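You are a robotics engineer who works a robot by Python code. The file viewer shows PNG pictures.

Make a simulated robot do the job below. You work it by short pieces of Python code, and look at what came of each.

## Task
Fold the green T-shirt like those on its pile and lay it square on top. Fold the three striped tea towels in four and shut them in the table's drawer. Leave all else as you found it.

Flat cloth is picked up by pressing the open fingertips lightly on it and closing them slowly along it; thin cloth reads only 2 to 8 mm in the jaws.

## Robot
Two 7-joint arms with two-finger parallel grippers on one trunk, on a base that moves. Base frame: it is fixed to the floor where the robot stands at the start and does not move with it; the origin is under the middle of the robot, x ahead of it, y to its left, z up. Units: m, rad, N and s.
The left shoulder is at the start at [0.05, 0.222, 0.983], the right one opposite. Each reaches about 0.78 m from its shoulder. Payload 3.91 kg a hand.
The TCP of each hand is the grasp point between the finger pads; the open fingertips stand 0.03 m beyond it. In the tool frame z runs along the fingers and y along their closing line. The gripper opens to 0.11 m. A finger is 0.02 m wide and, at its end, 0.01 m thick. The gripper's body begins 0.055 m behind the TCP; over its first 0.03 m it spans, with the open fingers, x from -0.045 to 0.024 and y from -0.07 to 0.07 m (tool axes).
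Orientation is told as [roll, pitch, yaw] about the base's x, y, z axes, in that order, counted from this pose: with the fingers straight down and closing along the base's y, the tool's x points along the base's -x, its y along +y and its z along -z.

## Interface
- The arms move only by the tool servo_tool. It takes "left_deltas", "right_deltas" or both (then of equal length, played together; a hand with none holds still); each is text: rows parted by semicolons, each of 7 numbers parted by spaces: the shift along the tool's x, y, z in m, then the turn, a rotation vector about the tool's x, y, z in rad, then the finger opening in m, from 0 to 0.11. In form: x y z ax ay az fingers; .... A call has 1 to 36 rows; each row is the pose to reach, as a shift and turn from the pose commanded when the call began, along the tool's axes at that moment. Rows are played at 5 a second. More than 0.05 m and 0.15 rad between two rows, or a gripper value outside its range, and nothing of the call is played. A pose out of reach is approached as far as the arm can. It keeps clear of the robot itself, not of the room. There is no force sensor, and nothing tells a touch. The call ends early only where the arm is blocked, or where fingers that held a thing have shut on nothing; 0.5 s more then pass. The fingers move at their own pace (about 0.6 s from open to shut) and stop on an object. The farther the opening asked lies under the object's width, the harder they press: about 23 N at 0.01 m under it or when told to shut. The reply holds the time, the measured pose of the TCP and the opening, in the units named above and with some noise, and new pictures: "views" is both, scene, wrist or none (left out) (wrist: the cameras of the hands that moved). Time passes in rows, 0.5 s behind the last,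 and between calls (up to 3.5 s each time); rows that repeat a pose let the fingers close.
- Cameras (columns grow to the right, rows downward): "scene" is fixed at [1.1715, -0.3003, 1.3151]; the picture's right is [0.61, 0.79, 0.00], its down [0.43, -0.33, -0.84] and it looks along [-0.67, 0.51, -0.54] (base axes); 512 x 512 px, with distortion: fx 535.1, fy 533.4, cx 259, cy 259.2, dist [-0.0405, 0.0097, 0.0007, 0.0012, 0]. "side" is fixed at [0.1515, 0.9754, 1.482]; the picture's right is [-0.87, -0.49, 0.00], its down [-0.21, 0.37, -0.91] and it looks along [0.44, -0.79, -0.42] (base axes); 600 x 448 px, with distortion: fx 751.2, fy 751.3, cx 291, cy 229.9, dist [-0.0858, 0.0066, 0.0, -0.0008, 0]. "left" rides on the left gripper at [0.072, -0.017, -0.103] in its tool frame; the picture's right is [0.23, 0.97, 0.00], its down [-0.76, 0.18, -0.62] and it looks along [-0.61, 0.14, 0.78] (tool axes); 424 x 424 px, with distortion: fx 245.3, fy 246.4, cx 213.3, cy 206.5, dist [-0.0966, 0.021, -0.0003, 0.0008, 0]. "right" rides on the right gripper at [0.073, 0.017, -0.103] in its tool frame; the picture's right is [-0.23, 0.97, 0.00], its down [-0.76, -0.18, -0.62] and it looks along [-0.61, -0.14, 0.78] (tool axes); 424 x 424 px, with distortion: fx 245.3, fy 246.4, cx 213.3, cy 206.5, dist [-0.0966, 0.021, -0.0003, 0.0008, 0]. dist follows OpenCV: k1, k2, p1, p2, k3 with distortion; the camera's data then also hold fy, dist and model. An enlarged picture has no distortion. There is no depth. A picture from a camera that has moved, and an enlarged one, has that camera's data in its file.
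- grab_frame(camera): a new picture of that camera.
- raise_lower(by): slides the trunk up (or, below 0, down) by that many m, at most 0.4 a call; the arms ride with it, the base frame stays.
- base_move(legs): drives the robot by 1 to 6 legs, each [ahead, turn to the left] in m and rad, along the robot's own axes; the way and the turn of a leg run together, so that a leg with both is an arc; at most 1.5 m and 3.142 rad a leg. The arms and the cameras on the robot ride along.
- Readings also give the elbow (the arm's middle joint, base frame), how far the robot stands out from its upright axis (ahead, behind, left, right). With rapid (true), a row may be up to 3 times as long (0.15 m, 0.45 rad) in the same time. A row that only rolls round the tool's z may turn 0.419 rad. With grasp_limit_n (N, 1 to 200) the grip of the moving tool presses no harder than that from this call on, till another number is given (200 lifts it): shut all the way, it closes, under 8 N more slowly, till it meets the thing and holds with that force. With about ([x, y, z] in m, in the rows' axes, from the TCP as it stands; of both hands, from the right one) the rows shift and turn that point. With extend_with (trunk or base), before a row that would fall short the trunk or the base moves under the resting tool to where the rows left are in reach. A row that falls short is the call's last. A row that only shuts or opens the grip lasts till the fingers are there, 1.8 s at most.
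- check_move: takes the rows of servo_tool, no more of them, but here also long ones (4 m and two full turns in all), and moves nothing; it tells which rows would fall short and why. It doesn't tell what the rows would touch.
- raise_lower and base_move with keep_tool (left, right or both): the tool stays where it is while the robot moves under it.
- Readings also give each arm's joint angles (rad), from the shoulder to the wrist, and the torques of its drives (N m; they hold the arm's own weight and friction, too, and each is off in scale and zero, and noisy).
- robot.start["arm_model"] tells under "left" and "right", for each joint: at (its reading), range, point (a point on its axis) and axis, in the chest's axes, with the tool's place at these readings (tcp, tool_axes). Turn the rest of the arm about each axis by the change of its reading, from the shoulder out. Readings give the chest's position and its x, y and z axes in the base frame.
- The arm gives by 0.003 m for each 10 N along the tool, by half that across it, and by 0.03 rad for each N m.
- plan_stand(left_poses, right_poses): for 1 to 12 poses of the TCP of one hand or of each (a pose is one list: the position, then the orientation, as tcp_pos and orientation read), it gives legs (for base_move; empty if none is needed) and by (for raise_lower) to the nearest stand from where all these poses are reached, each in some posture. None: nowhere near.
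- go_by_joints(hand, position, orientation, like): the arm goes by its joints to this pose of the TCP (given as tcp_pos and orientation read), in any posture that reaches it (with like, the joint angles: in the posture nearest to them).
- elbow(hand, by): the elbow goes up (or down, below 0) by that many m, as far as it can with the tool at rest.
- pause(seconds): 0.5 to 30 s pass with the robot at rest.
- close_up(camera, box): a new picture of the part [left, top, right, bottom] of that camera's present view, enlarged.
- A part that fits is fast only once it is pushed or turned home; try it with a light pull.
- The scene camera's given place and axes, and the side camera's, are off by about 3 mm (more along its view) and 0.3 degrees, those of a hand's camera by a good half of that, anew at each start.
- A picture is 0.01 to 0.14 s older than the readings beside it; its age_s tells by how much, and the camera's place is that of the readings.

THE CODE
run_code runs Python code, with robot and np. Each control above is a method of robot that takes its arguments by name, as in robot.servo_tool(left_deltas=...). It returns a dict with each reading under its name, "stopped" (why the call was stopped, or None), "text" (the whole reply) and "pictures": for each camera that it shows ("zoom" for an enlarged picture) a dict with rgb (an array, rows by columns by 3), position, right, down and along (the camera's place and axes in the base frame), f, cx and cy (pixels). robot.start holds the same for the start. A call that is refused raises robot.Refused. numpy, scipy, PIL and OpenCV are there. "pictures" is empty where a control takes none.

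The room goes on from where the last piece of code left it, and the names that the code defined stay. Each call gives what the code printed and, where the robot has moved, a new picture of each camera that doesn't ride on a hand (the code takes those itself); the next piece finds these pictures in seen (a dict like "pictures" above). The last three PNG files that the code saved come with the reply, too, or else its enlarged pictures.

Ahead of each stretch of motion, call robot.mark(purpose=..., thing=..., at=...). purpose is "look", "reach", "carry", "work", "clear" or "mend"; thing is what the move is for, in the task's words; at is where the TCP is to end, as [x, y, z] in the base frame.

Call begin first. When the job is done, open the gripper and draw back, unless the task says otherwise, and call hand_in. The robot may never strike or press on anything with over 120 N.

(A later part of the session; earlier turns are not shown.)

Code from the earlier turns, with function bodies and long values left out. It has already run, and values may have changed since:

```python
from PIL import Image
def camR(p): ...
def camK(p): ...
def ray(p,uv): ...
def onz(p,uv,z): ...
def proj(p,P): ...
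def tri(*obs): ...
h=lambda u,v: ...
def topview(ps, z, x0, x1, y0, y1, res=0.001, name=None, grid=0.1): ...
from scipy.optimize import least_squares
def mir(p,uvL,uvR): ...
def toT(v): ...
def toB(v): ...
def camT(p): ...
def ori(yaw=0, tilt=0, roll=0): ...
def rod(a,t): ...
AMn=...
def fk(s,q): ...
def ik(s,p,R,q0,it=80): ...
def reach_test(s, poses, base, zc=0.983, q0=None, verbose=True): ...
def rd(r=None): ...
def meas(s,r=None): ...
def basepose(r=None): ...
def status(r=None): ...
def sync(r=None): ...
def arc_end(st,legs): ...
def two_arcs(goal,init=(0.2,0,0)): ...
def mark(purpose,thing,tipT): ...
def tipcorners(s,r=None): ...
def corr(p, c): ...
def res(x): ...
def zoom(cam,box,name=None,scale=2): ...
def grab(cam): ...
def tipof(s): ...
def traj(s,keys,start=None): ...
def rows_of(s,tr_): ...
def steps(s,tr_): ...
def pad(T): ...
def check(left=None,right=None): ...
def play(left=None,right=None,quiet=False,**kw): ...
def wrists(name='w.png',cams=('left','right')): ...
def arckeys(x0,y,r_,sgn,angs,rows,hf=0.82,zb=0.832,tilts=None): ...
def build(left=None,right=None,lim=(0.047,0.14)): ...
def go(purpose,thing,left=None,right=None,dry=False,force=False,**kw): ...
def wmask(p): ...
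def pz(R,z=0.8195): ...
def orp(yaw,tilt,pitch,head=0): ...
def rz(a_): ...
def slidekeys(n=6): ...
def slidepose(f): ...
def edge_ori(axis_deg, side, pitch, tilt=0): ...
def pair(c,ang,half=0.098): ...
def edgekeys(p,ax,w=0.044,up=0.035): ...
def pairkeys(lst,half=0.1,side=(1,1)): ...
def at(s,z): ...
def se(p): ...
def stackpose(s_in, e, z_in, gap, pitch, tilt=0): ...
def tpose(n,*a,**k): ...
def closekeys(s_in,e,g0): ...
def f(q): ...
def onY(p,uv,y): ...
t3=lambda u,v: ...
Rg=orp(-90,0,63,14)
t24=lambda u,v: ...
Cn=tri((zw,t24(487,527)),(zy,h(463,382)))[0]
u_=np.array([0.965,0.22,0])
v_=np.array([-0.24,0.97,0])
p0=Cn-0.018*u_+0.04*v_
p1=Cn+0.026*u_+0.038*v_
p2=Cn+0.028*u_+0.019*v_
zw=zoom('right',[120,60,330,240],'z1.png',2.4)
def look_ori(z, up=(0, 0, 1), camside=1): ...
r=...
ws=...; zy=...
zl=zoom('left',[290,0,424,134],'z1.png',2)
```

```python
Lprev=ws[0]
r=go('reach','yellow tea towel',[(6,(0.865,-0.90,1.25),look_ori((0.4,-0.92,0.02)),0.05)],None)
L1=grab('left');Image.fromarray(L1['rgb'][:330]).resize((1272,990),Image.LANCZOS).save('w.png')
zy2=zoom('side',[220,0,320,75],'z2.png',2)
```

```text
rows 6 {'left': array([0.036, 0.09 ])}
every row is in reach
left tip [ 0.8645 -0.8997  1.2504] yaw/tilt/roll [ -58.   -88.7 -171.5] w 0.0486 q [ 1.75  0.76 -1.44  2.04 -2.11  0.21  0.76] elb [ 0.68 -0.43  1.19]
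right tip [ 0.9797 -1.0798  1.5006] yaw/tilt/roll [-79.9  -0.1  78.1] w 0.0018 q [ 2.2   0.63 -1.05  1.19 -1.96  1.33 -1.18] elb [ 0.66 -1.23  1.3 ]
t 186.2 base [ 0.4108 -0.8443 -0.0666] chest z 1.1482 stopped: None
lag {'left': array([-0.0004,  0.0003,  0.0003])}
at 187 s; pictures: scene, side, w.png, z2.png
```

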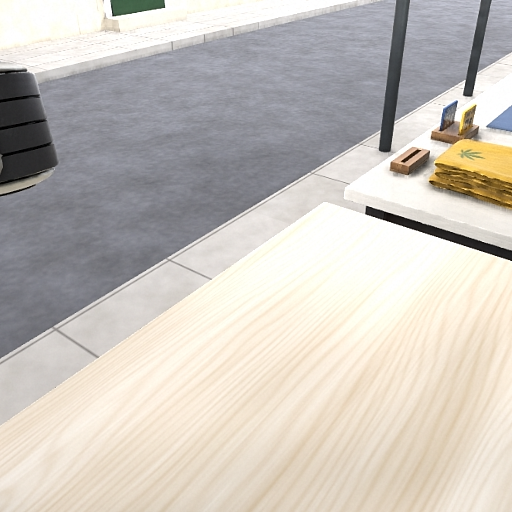

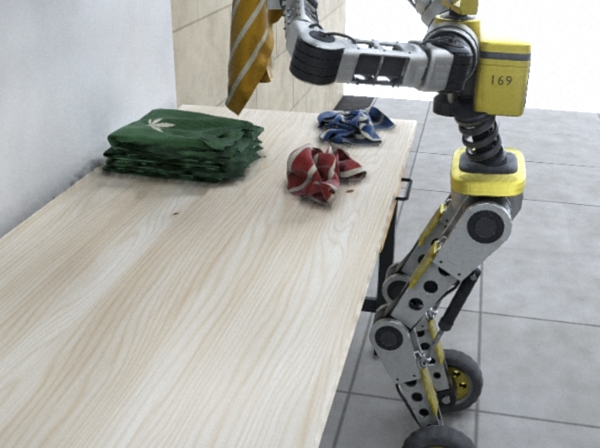

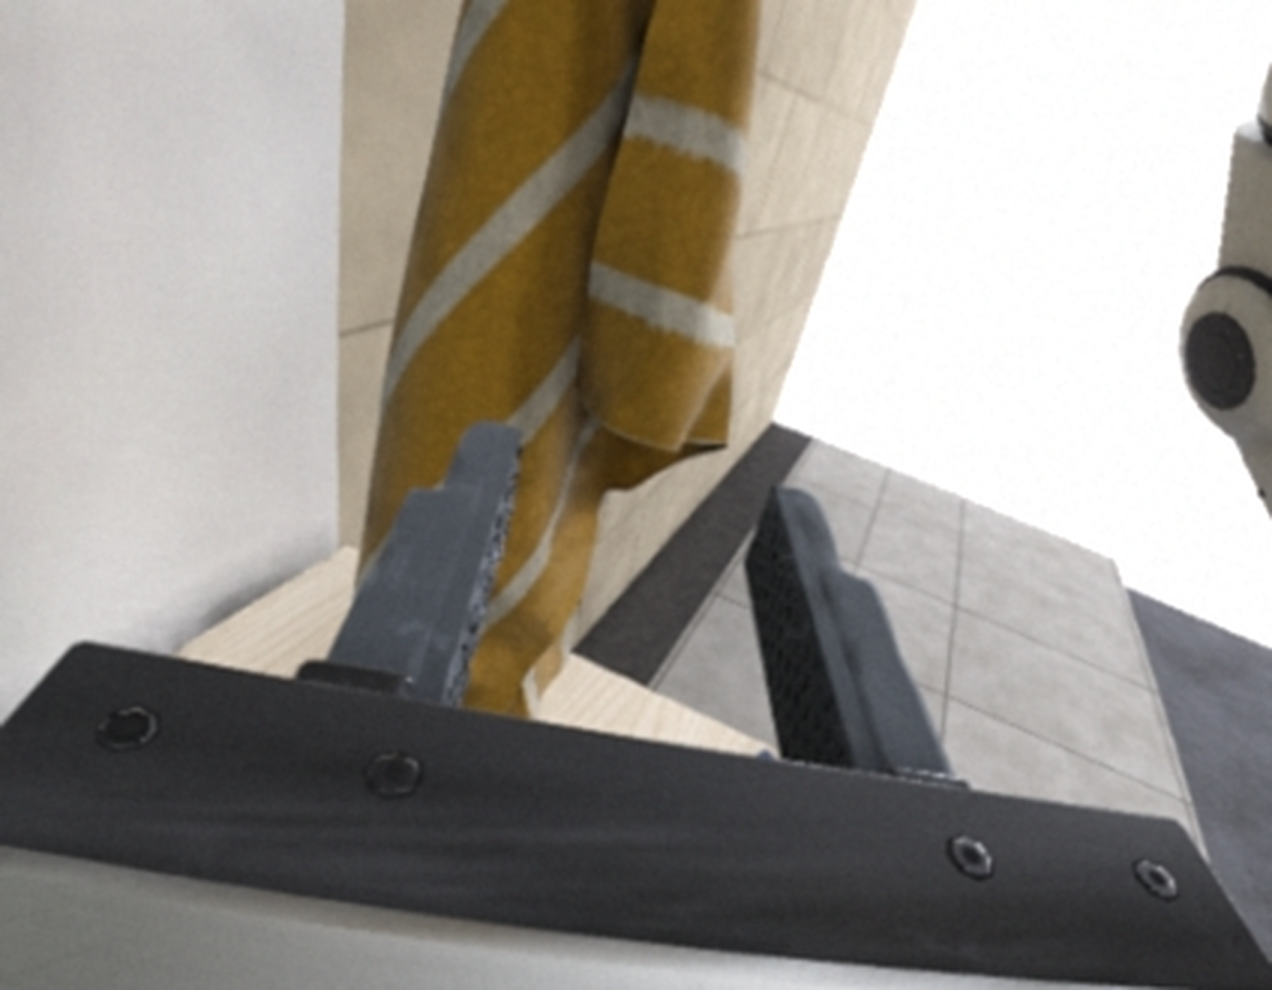

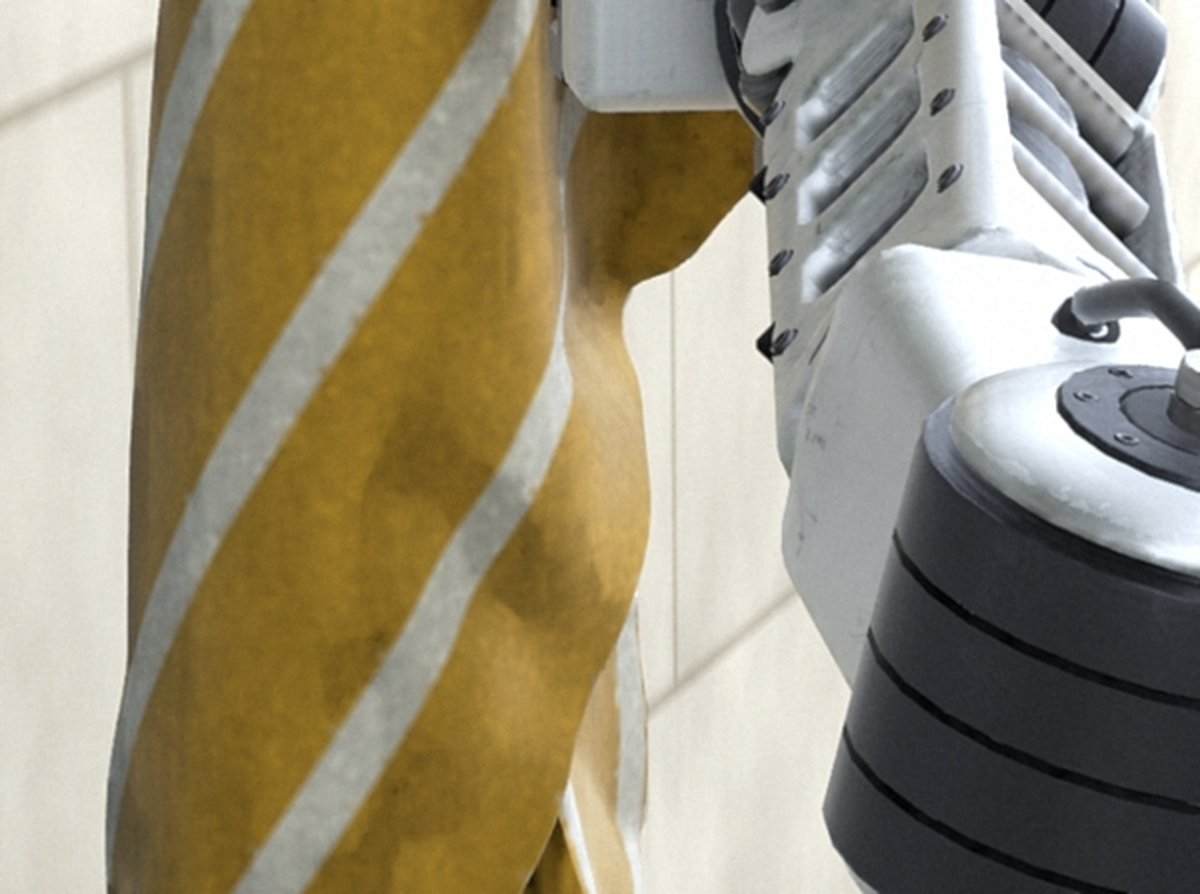

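```python
zl2=zoom('left',[170,70,280,180],'z1.png',2.4)
zy_a=robot  # placeholder so names stay
print(tri((L1,t3(682,450)),(zl,h(610,38))),tri((L1,t3(726,445)),(zl,h(724,75))),tri((L1,t3(610,490)),(zl,h(280,266))))
zr_=zoom('right',[0,100,150,250],'z2.png',2)
```

```text
(array([ 0.9026, -1.0752,  1.1886]), [0.0003, 0.0003]) (array([ 0.8862, -1.0972,  1.1886]), [0.0019, 0.0019]) (array([ 0.949 , -1.1338,  1.123 ]), [0.0029, 0.0029])
at 187 s; pictures: z1.png, z2.png
```

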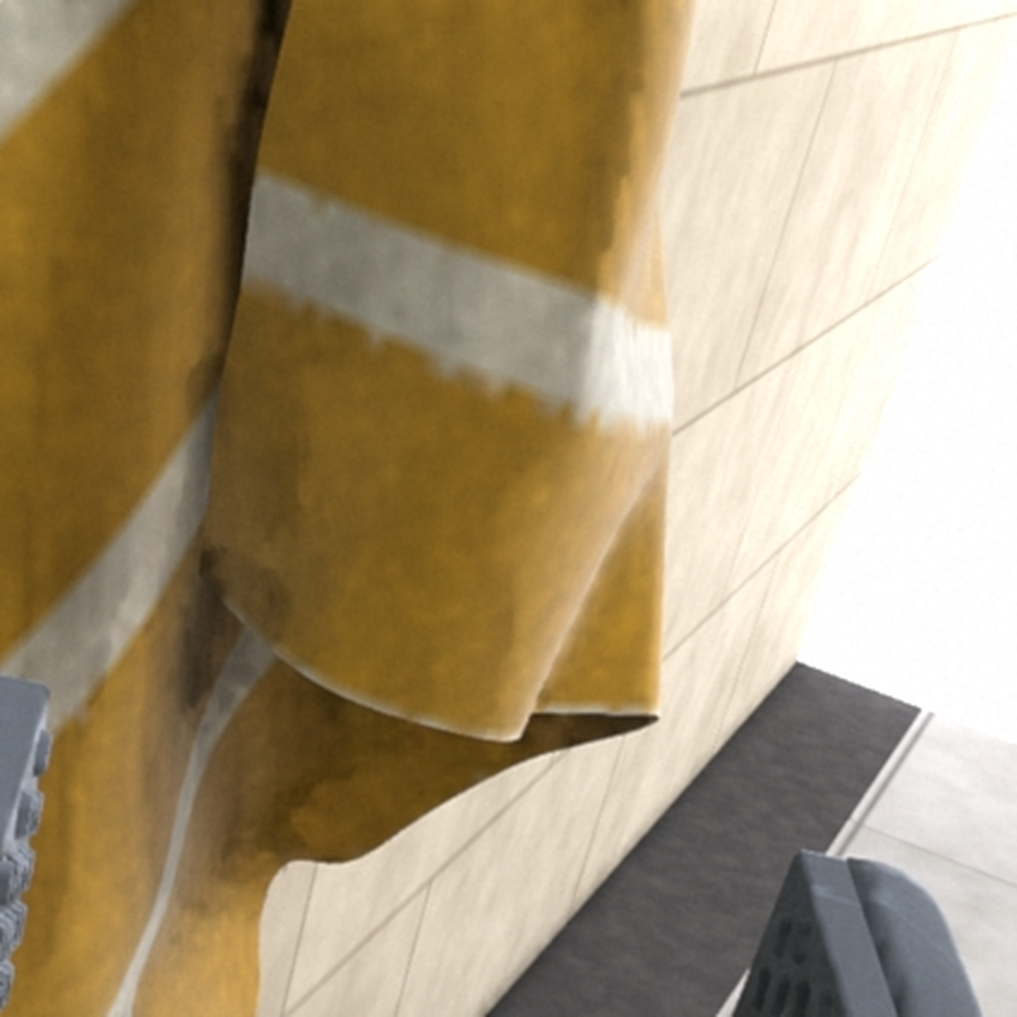

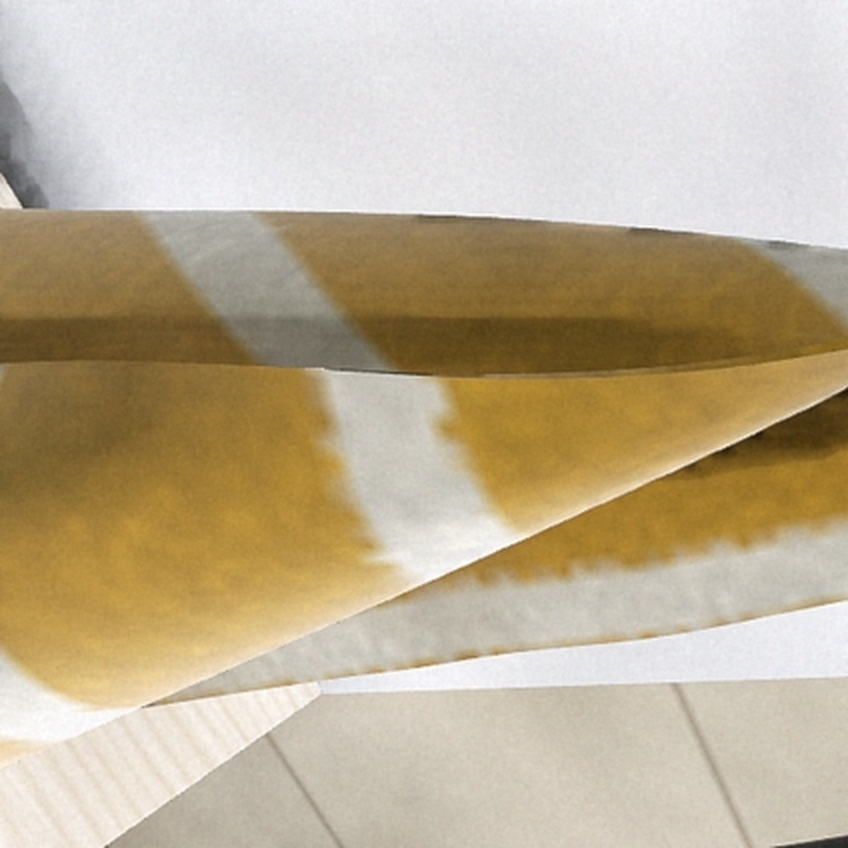

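```python
pts=[onz(zl2,t24(*uv),1.191) for uv in [(203,570),(275,650),(380,710),(515,740)]];print(np.array(pts))
def frame(z,y):
    z=np.array(z,float);z/=np.linalg.norm(z);y=np.array(y,float);y=y-z*(y@z);y/=np.linalg.norm(y);return np.array([np.cross(y,z),y,z]).T
G=0.5*(pts[1]+pts[2]);d=np.array([0.22,-0.52,0.825]);Rg=frame(d,(-0.05,-1,0))
if Rg[0,0]>0: Rg=frame(d,(0.05,1,0))
print(G,Rg)
r=go('reach','yellow tea towel',[(10,G-0.075*d+[-0.01,0.03,0.0],Rg,0.032),(4,G-0.02*d,None,None)],None)
if r:
    L2=grab('left');Image.fromarray(L2['rgb'][:330]).resize((1272,990),Image.LANCZOS).save('w.png')
    zy2=zoom('side',[220,0,320,75],'z2.png',2)
```

```text
[[ 0.9651 -1.0883  1.191 ]
 [ 0.943  -1.0694  1.191 ]
 [ 0.9224 -1.0631  1.191 ]
 [ 0.9035 -1.0709  1.191 ]]
[ 0.9327 -1.0663  1.191 ] [[-0.9572 -0.188   0.2201]
 [ 0.0479 -0.8527 -0.5201]
 [ 0.2854 -0.4874  0.8252]]
rows 17 {'left': array([0.026, 0.132])}
every row is in reach
left tip [ 0.9283 -1.0557  1.1748] yaw/tilt/roll [  -3.2  -16.5 -149.4] w 0.0317 q [ 1.02 -0.25 -1.17  0.83 -2.45 -0.99 -0.8 ] elb [ 0.71 -0.71  1.01]
right tip [ 0.9799 -1.08    1.4999] yaw/tilt/roll [-79.9  -0.2  78. ] w 0.0018 q [ 2.2   0.63 -1.05  1.2  -1.96  1.32 -1.18] elb [ 0.66 -1.23  1.3 ]
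t 190.5 base [ 0.4108 -0.8443 -0.0666] chest z 1.1485 stopped: None
lag {'left': array([0.0001, 0.0002, 0.0003])}
at 191 s; pictures: scene, side, w.png, z2.png
```

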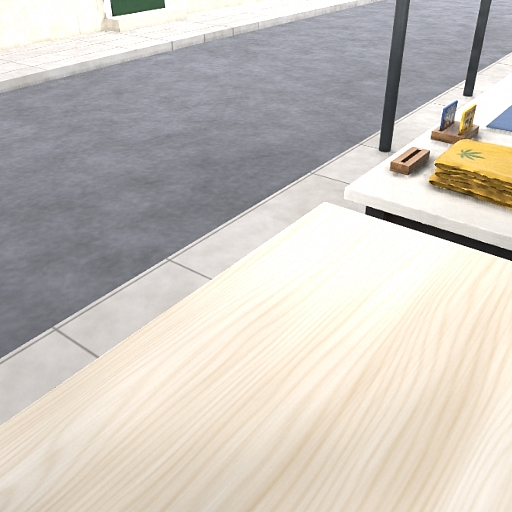

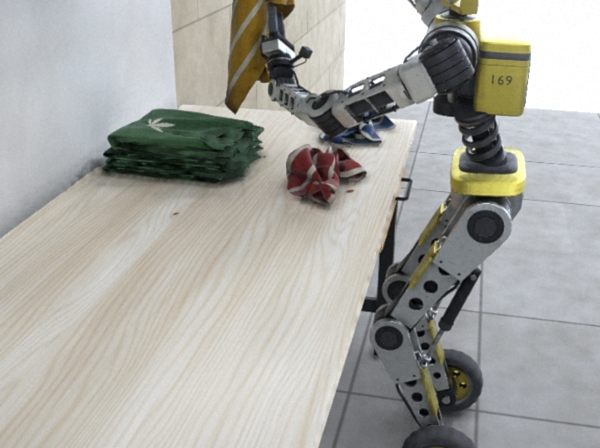

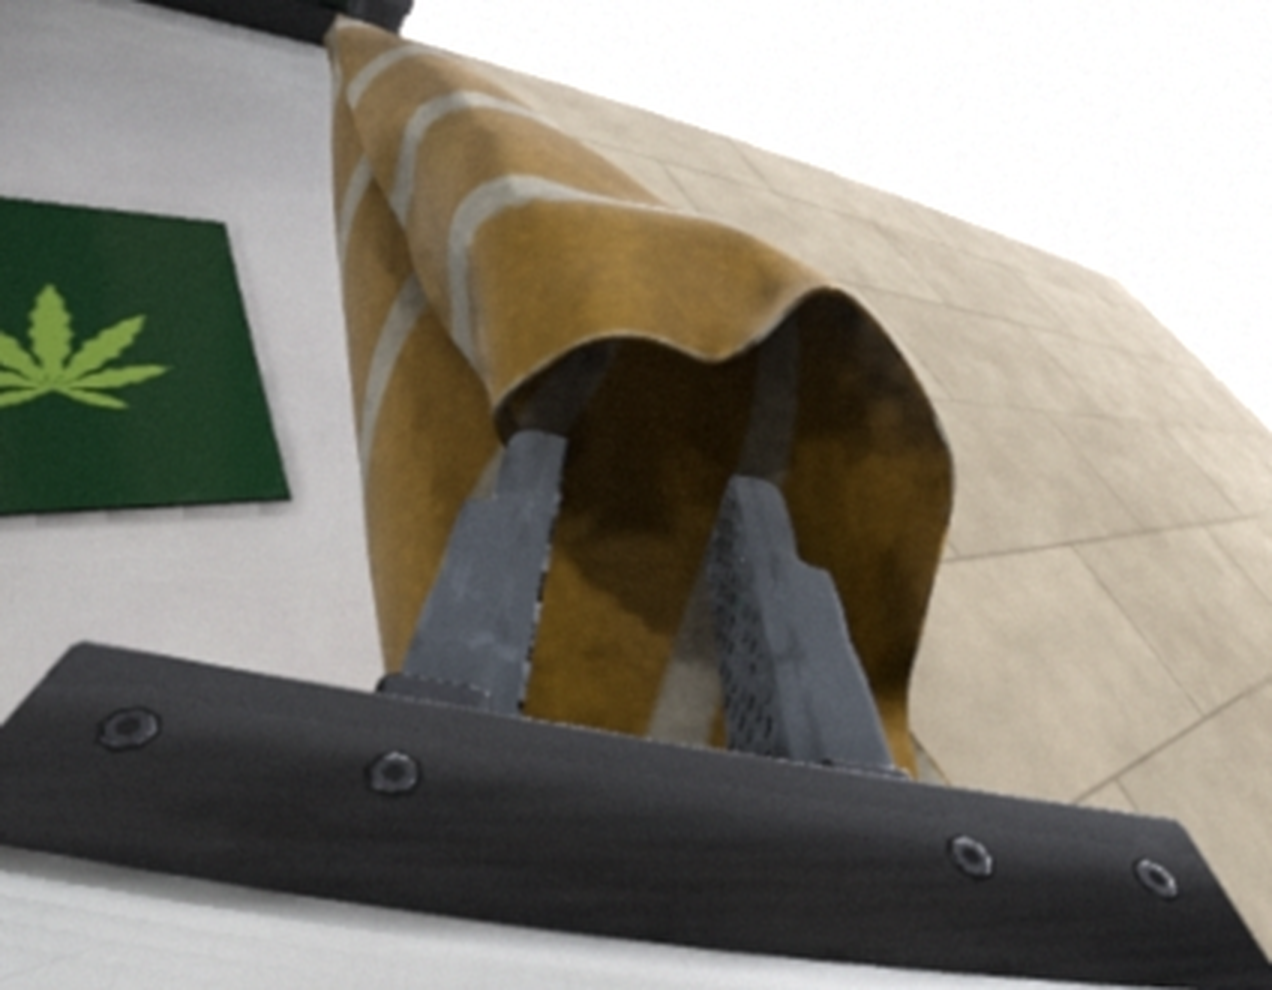

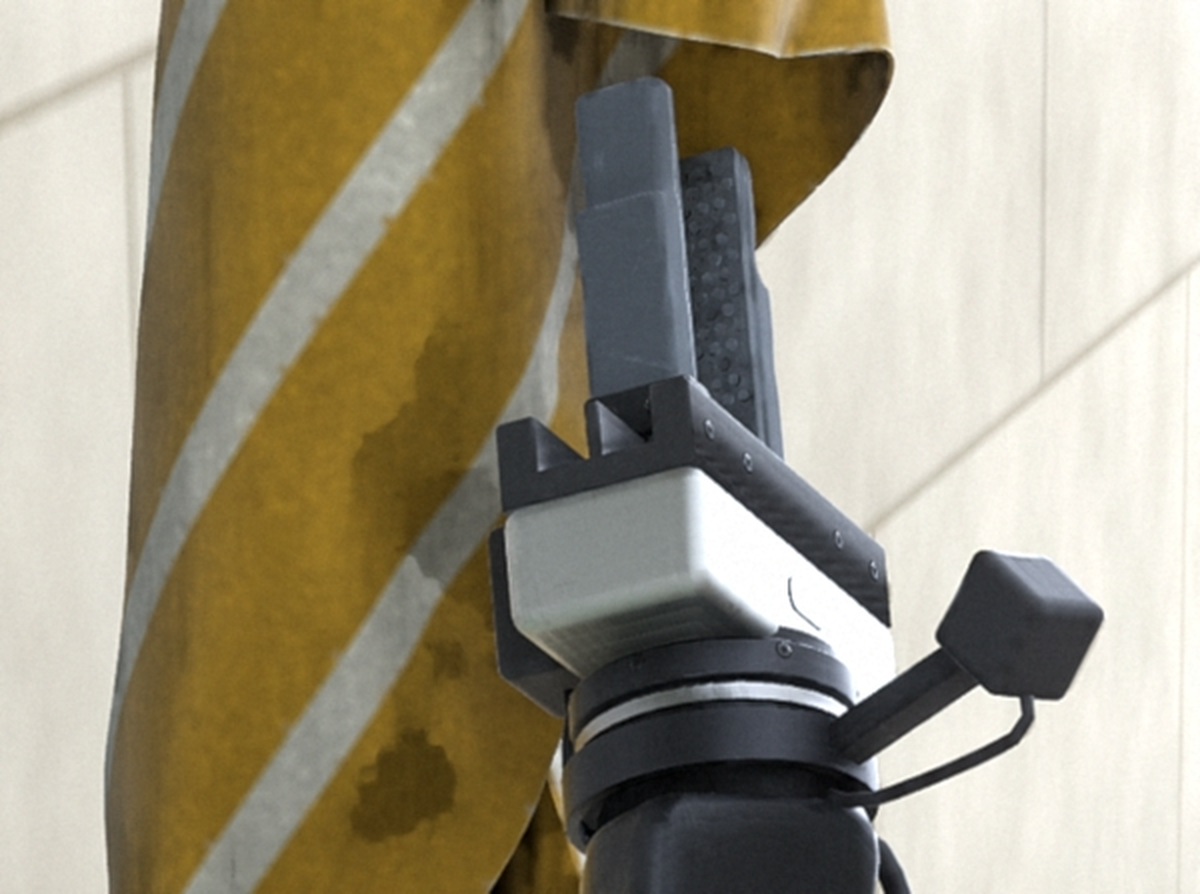

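```python
def intool(s,P): p,R=meas(s);return R.T@(np.array(P)-(p+0.03*R[:,2]))
k_=tri((L2,t3(712,360)),(zy2,h(780,57)));print(k_,intool('left',k_[0]))
for uv in [(500,408),(497,425),(505,445),(560,357),(625,335)]:
    best=min((tri((L2,t3(*uv)),(zy2,h(u,14+(u-552)*43/228))) for u in range(540,790,2)),key=lambda x:x[1][0]);print(uv,best,intool('left',best[0]))
print(tri((zl2,t24(203,570)),(zy2,h(552,14))),tri((zl2,t24(515,740)),(zy2,h(780,57))))
```

```text
(array([ 0.9037, -1.0698,  1.1888]), [0.0004, 0.0004]) [0.0267 0.0098 0.0136]
(500, 408) (array([ 0.9255, -1.0346,  1.1983]), [0.0001, 0.0001]) [ 0.0104 -0.029   0.0078]
(497, 425) (array([ 0.9304, -1.0356,  1.1988]), [0.0, 0.0]) [ 0.0059 -0.0293  0.0098]
(505, 445) (array([ 0.936 , -1.0391,  1.1989]), [0.0, 0.0]) [ 0.0004 -0.0275  0.0129]
(560, 357) (array([ 0.9099, -1.0408,  1.1949]), [0.0, 0.0]) [ 0.0241 -0.019   0.0048]
(625, 335) (array([ 0.9018, -1.05  ,  1.192 ]), [0.0, 0.0]) [ 0.0305 -0.0082  0.0055]
(array([ 0.9593, -1.0763,  1.1956]), [0.0006, 0.0006]) (array([ 0.9062, -1.0797,  1.1872]), [0.0004, 0.0004])
at 191 s; pictures: none, as the robot has not moved
```

```python
G=np.array([0.937,-1.041,1.199]);d=Rg[:,2]
r=go('reach','yellow tea towel',[(3,G-0.018*d,None,0.036),(4,G+0.026*d,None,None),(3,None,None,0.0),(1,None,None,None)],None)
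L2=grab('left');Image.fromarray(L2['rgb'][:330]).resize((1272,990),Image.LANCZOS).save('w.png')
```

```text
rows 11 {'left': array([0.015, 0.   ])}
every row is in reach
left tip [ 0.9426 -1.0546  1.2212] yaw/tilt/roll [  -2.9  -16.5 -149.5] w 0.0021 q [ 1.11 -0.25 -1.13  0.84 -2.42 -0.91 -0.78] elb [ 0.72 -0.71  1.03]
right tip [ 0.9798 -1.0799  1.5002] yaw/tilt/roll [-79.9  -0.2  78. ] w 0.0018 q [ 2.2   0.63 -1.05  1.2  -1.96  1.32 -1.18] elb [ 0.66 -1.23  1.3 ]
t 194.2 base [ 0.4108 -0.8443 -0.0666] chest z 1.1486 stopped: None
lag {'left': array([-0.    , -0.0001,  0.0007])}
at 195 s; pictures: scene, side, w.png
```

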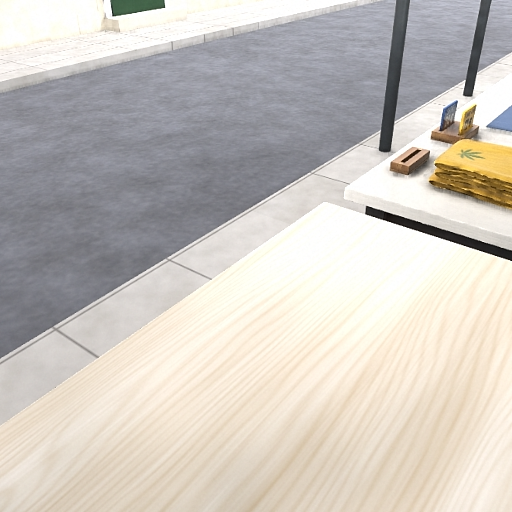

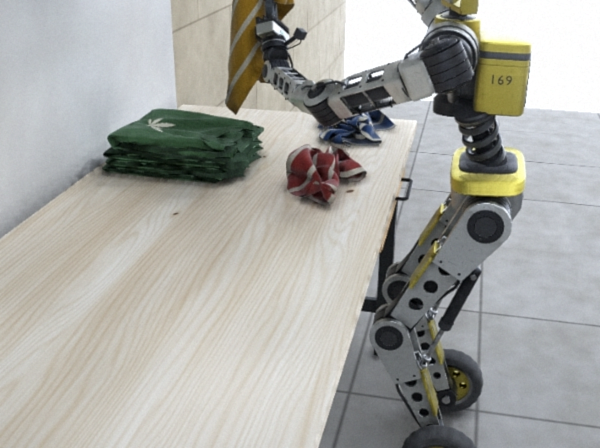

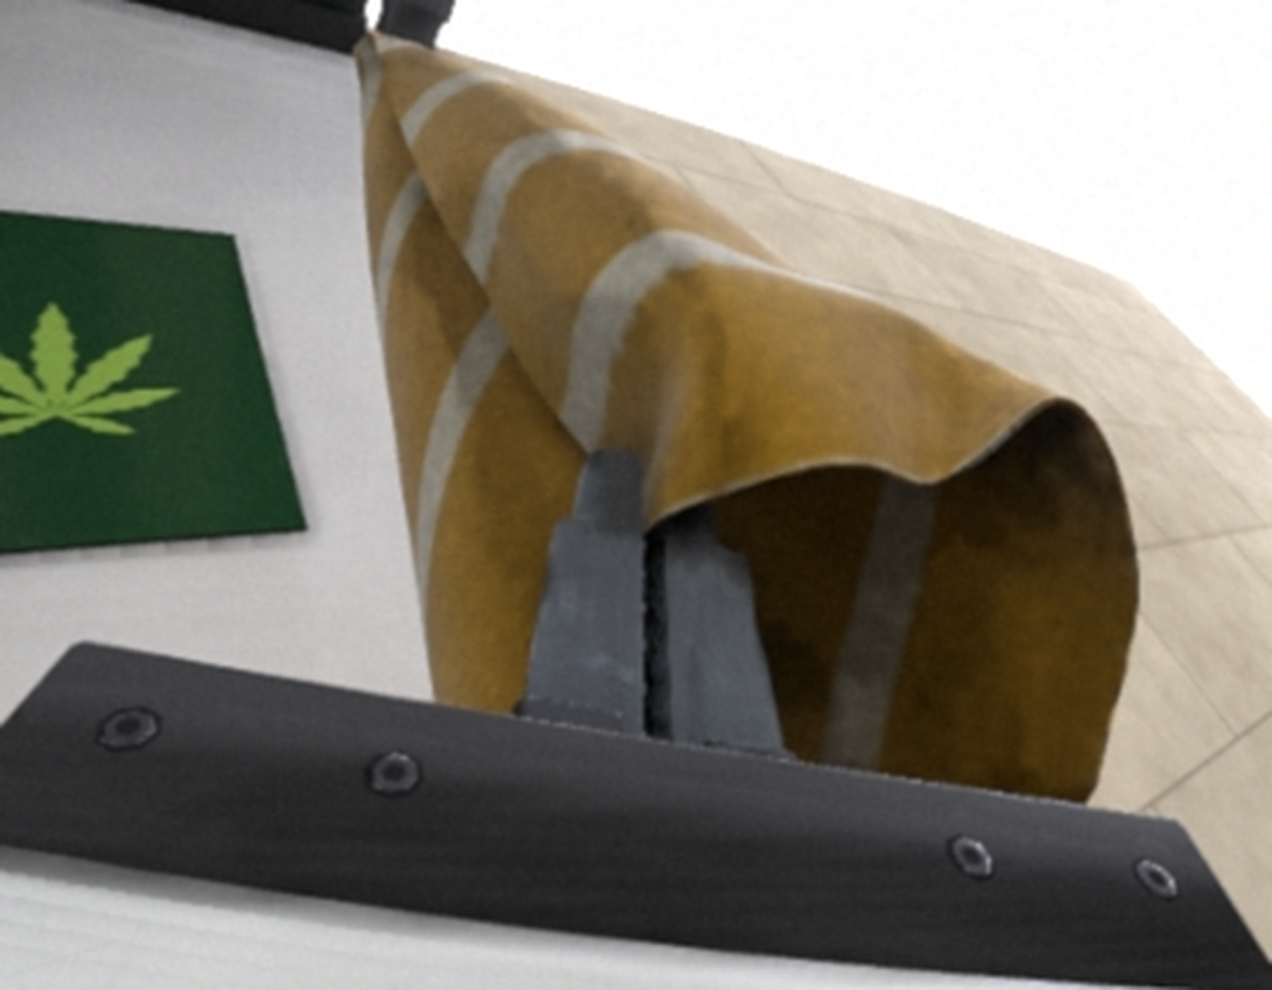

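```python
def fz(z,x):
    z=np.array(z,float);z/=np.linalg.norm(z);x=np.array(x,float);x=x-z*(x@z);x/=np.linalg.norm(x);return np.array([x,np.cross(z,x),z]).T
RLh=fz((0.4,-0.88,-0.25),(-0.1,0,-1))
KL=[(6,(0.915,-0.93,1.27),fz((0.3,-0.8,0.5),(-0.8,-0.2,-0.5)),None),(8,(0.88,-0.72,1.45),RLh,None)]
KR=[(6,(0.94,-1.06,1.48),orp(-90,0,62,6),None),(8,(0.88,-1.005,1.455),orp(-90,0,45,0),None)]
T=build(KL,KR);print(max(np.linalg.norm(a[0]-b[0]) for a,b in zip(T['left'],T['right'])))
r=go('work','yellow tea towel',KL,KR)
if r:
    ws=wrists();zy2=zoom('side',[200,0,380,135],'z2.png',2)
```

```text
0.2850438562747844
rows 20 {'left': array([0.036, 0.136]), 'right': array([0.01 , 0.037])}
every row is in reach
left tip [ 0.8798 -0.7203  1.45  ] yaw/tilt/roll [-45.3  74.5 -19.5] w 0.0021 q [ 2.88  0.63 -2.48  1.26 -2.88 -1.03 -0.83] elb [ 0.54 -0.46  1.38]
right tip [ 0.8797 -1.005   1.4555] yaw/tilt/roll [-90.1  -0.   45.1] w 0.0018 q [ 2.52  0.35 -1.35  0.97 -1.6   1.88 -0.94] elb [ 0.62 -1.15  1.38]
t 199.3 base [ 0.4108 -0.8444 -0.0666] chest z 1.1487 stopped: None
lag {'left': array([-0.0002, -0.0003,  0.0001]), 'right': array([-0.0003,  0.    ,  0.0005])}
at 201 s; pictures: scene, side, w.png, z2.png
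```

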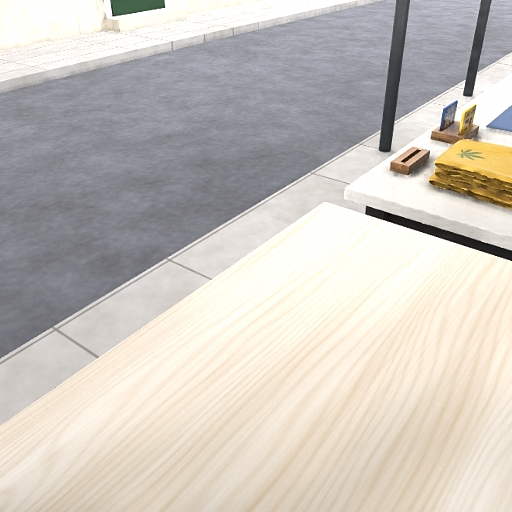

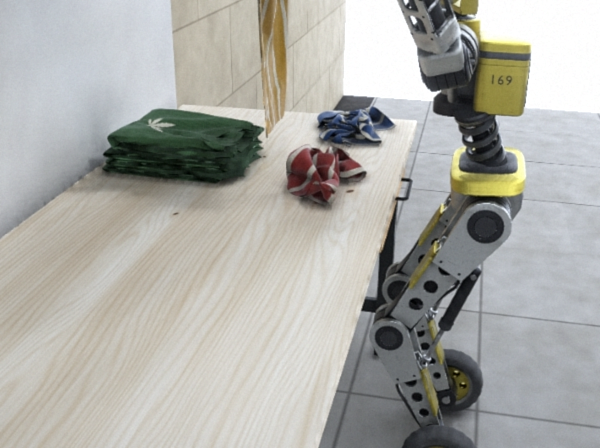

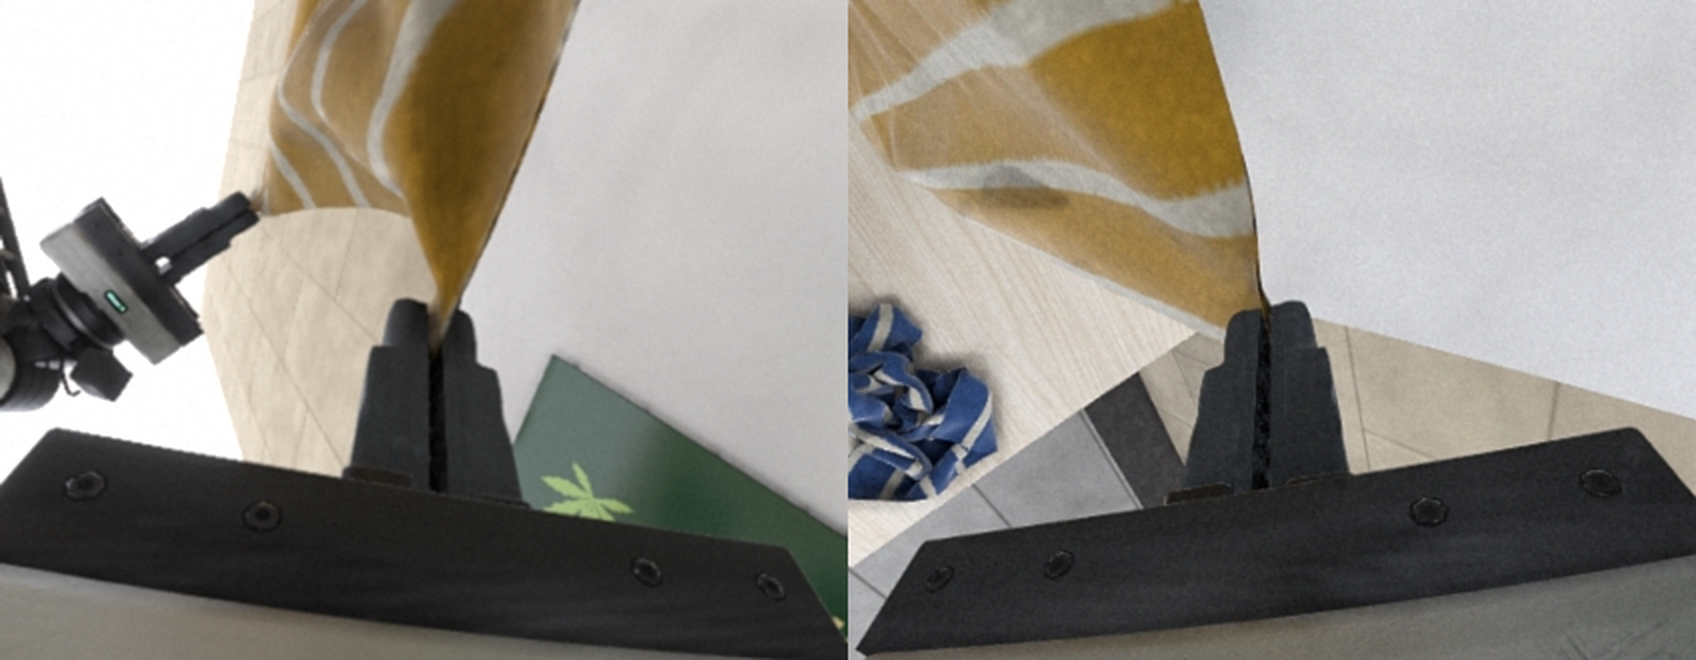

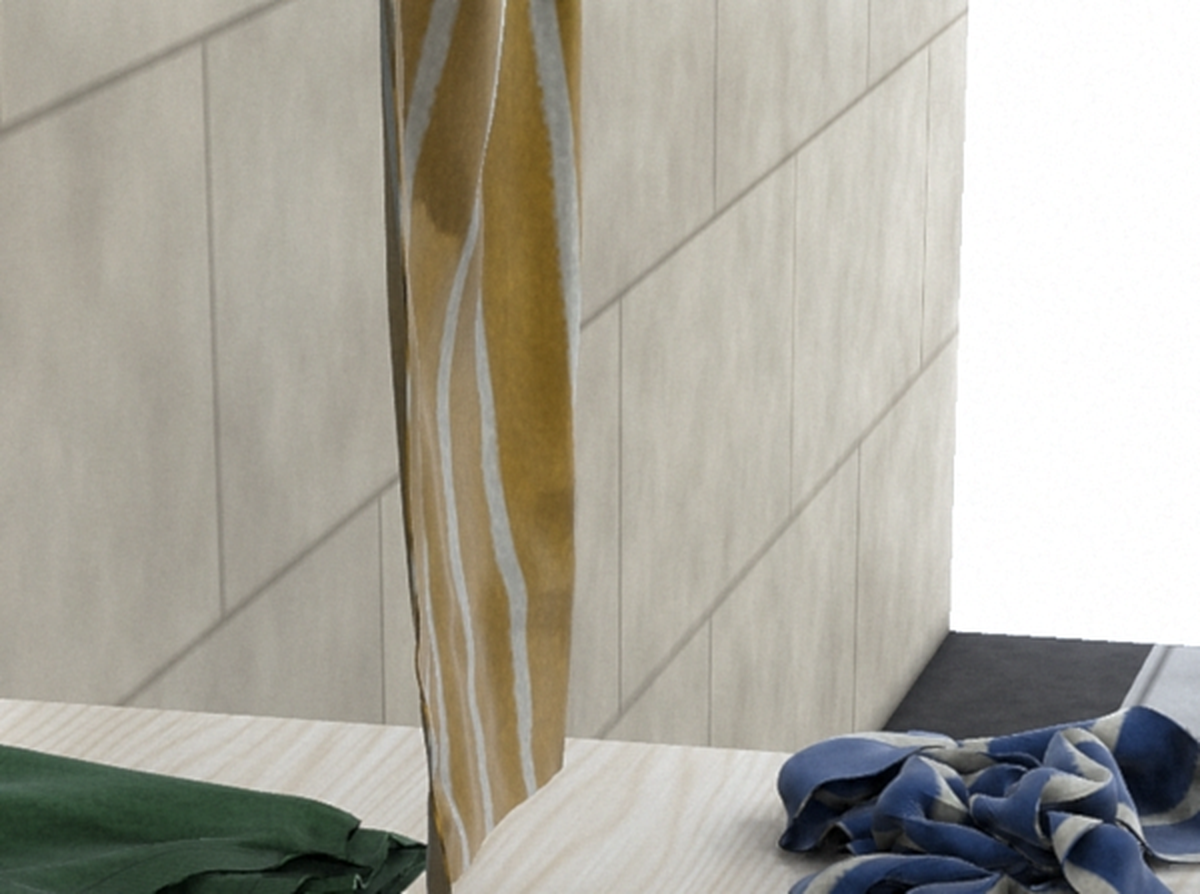

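```python
def plan3(goal,back,turn1,mid=0.03):
    st=basepose();tot=np.radians(goal[2]-st[2])
    mk=lambda q:[[back,turn1],[q[0],q[1]],[q[2],tot-turn1-q[1]]]
    f=lambda q:(arc_end(st,mk(q))-goal)[:2].tolist()+[0.1*(q[0]-mid)]
    q=least_squares(f,[mid,1.7*np.sign(goal[1]-st[1]),0.5]).x;legs=np.round(mk(q),4).tolist()
    print(legs,[arc_end(st,legs[:i]) for i in(1,2,3)]);return legs
legs=plan3(np.array([0.33,-0.24,0]),-0.5,-0.65)
mark('carry','yellow tea towel',[0.8,-0.25,1.47])
r=robot.base_move(legs=legs);status(r);sync()
```

```text
[[-0.5, -0.65], [0.03, 2.3971], [0.6466, -1.7459]] [array([ -0.0546,  -0.687 , -37.3089]), array([ -0.0347,  -0.6748, 100.0348]), array([ 0.33  , -0.24  ,  0.0021])]
left tip [ 0.8074 -0.1294  1.4504] yaw/tilt/roll [-46.2  74.6 -20. ] w 0.0021 q [ 2.88  0.63 -2.48  1.26 -2.88 -1.03 -0.83] elb [0.47 0.14 1.38]
right tip [ 0.8011 -0.4139  1.4551] yaw/tilt/roll [-91.5  -0.   45. ] w 0.0018 q [ 2.52  0.35 -1.35  0.97 -1.6   1.88 -0.94] elb [ 0.54 -0.55  1.38]
t 214.6 base [ 0.3361 -0.2427 -1.1552] chest z 1.1487 stopped: None
at 215 s; pictures: scene, side
```

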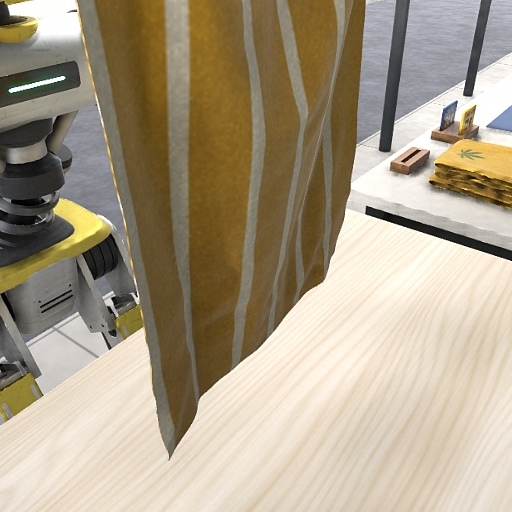

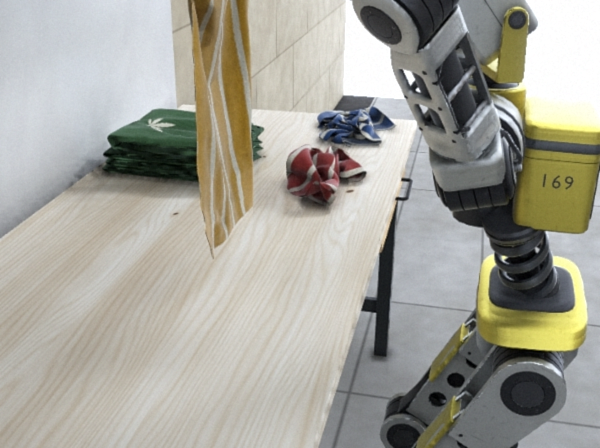

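```python
C=grab('scene');S=grab('side')
b1=tri((C,(170,461)),(S,(253,204)));b2=tri((C,(326,280)),(S,(213,258)));print(b1,b2,np.linalg.norm(b1[0]-b2[0]))
YL,YR=-0.108,-0.403
dn=(0,0,-1)
KL=[(8,(1.0,YL,1.39),fz((0.95,-0.25,-0.15),dn),None),(2,(0.968,YL,1.357),fz((0.92,-0.27,-0.3),dn),None),(4,(0.85,YL,1.265),fz((0.72,-0.4,-0.57),dn),None),(4,(0.74,YL,1.17),fz((0.5,-0.55,-0.67),(-0.2,0,-1)),None),(4,(0.665,YL,1.085),fz((0.28,-0.65,-0.7),(-0.4,0,-1)),None)]
KR=[(8,(1.0,YR,1.39),orp(-90,0,60),None),(2,(0.968,YR,1.357),orp(-90,0,55),None),(4,(0.85,YR,1.265),orp(-90,0,38),None),(4,(0.74,YR,1.17),orp(-90,0,22),None),(4,(0.665,YR,1.085),orp(-90,0,10),None)]
r=go('work','yellow tea towel',KL,KR)
if r:
    ws=wrists();C=grab('scene');S=grab('side');topview([S,C],0.823,0.55,1.2,-0.6,0.1,res=0.0007,name='t1.png',grid=0.05);
```

```text
(array([ 0.8007, -0.4048,  0.9033]), [0.0017, 0.0017]) (array([ 0.7821, -0.1137,  0.9307]), [0.0006, 0.0006]) 0.2929766315432957
rows 22 {'left': array([0.038, 0.132]), 'right': array([0.038, 0.077])}
left hand would fall short: row 2, 3, 4, 5, 6, 7, 8, 9, 10, 11, 12, 13, 14, 15, 16, 17, 18, 19, 20, 21, 22 (row 2: joint 3, 5 at its end (1 is at the shoulder); short by 0.008 m and 0.052 rad; another posture of the arm reaches the last pose; with extend_with the robot looks for a place from which the rows are in reach)
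NOT PLAYED
at 217 s; pictures: scene, side
```

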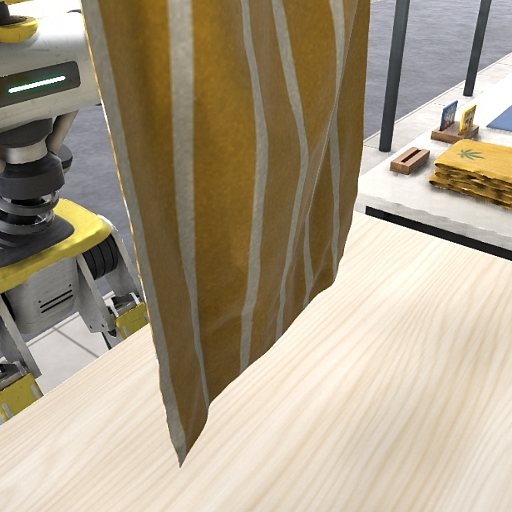

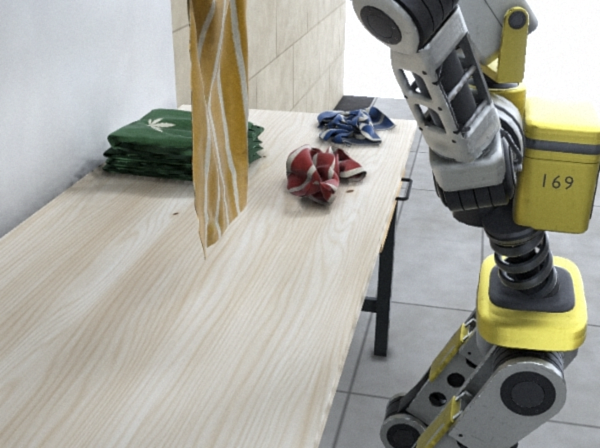

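```python
import time
for s in ['left','right']:
    print(s,np.round(AMn[s]['rng'],2).tolist())
status()
a=zoom('side',[0,0,600,448],'a.png',2); b=zoom('scene',[0,0,512,512],'b.png',1.6); W=wrists()
```

```text
left [[-1.15, 2.97], [-0.4, 2.57], [-2.57, 2.57], [0.03, 2.51], [-2.86, 2.86], [-2.01, 2.01], [-3.0, 3.0]]
right [[-1.15, 2.97], [-0.4, 2.57], [-2.57, 2.57], [0.03, 2.51], [-2.86, 2.86], [-2.01, 2.01], [-3.0, 3.0]]
left tip [ 0.8074 -0.1294  1.4504] yaw/tilt/roll [-46.2  74.6 -20. ] w 0.0021 q [ 2.88  0.63 -2.48  1.26 -2.88 -1.03 -0.83] elb [0.47 0.14 1.38]
right tip [ 0.8011 -0.4139  1.4551] yaw/tilt/roll [-91.5  -0.   45. ] w 0.0018 q [ 2.52  0.35 -1.35  0.97 -1.6   1.88 -0.94] elb [ 0.54 -0.55  1.38]
t 214.6 base [ 0.3361 -0.2427 -1.1552] chest z 1.1487 stopped: None
at 217 s; pictures: a.png, b.png, w.png
```

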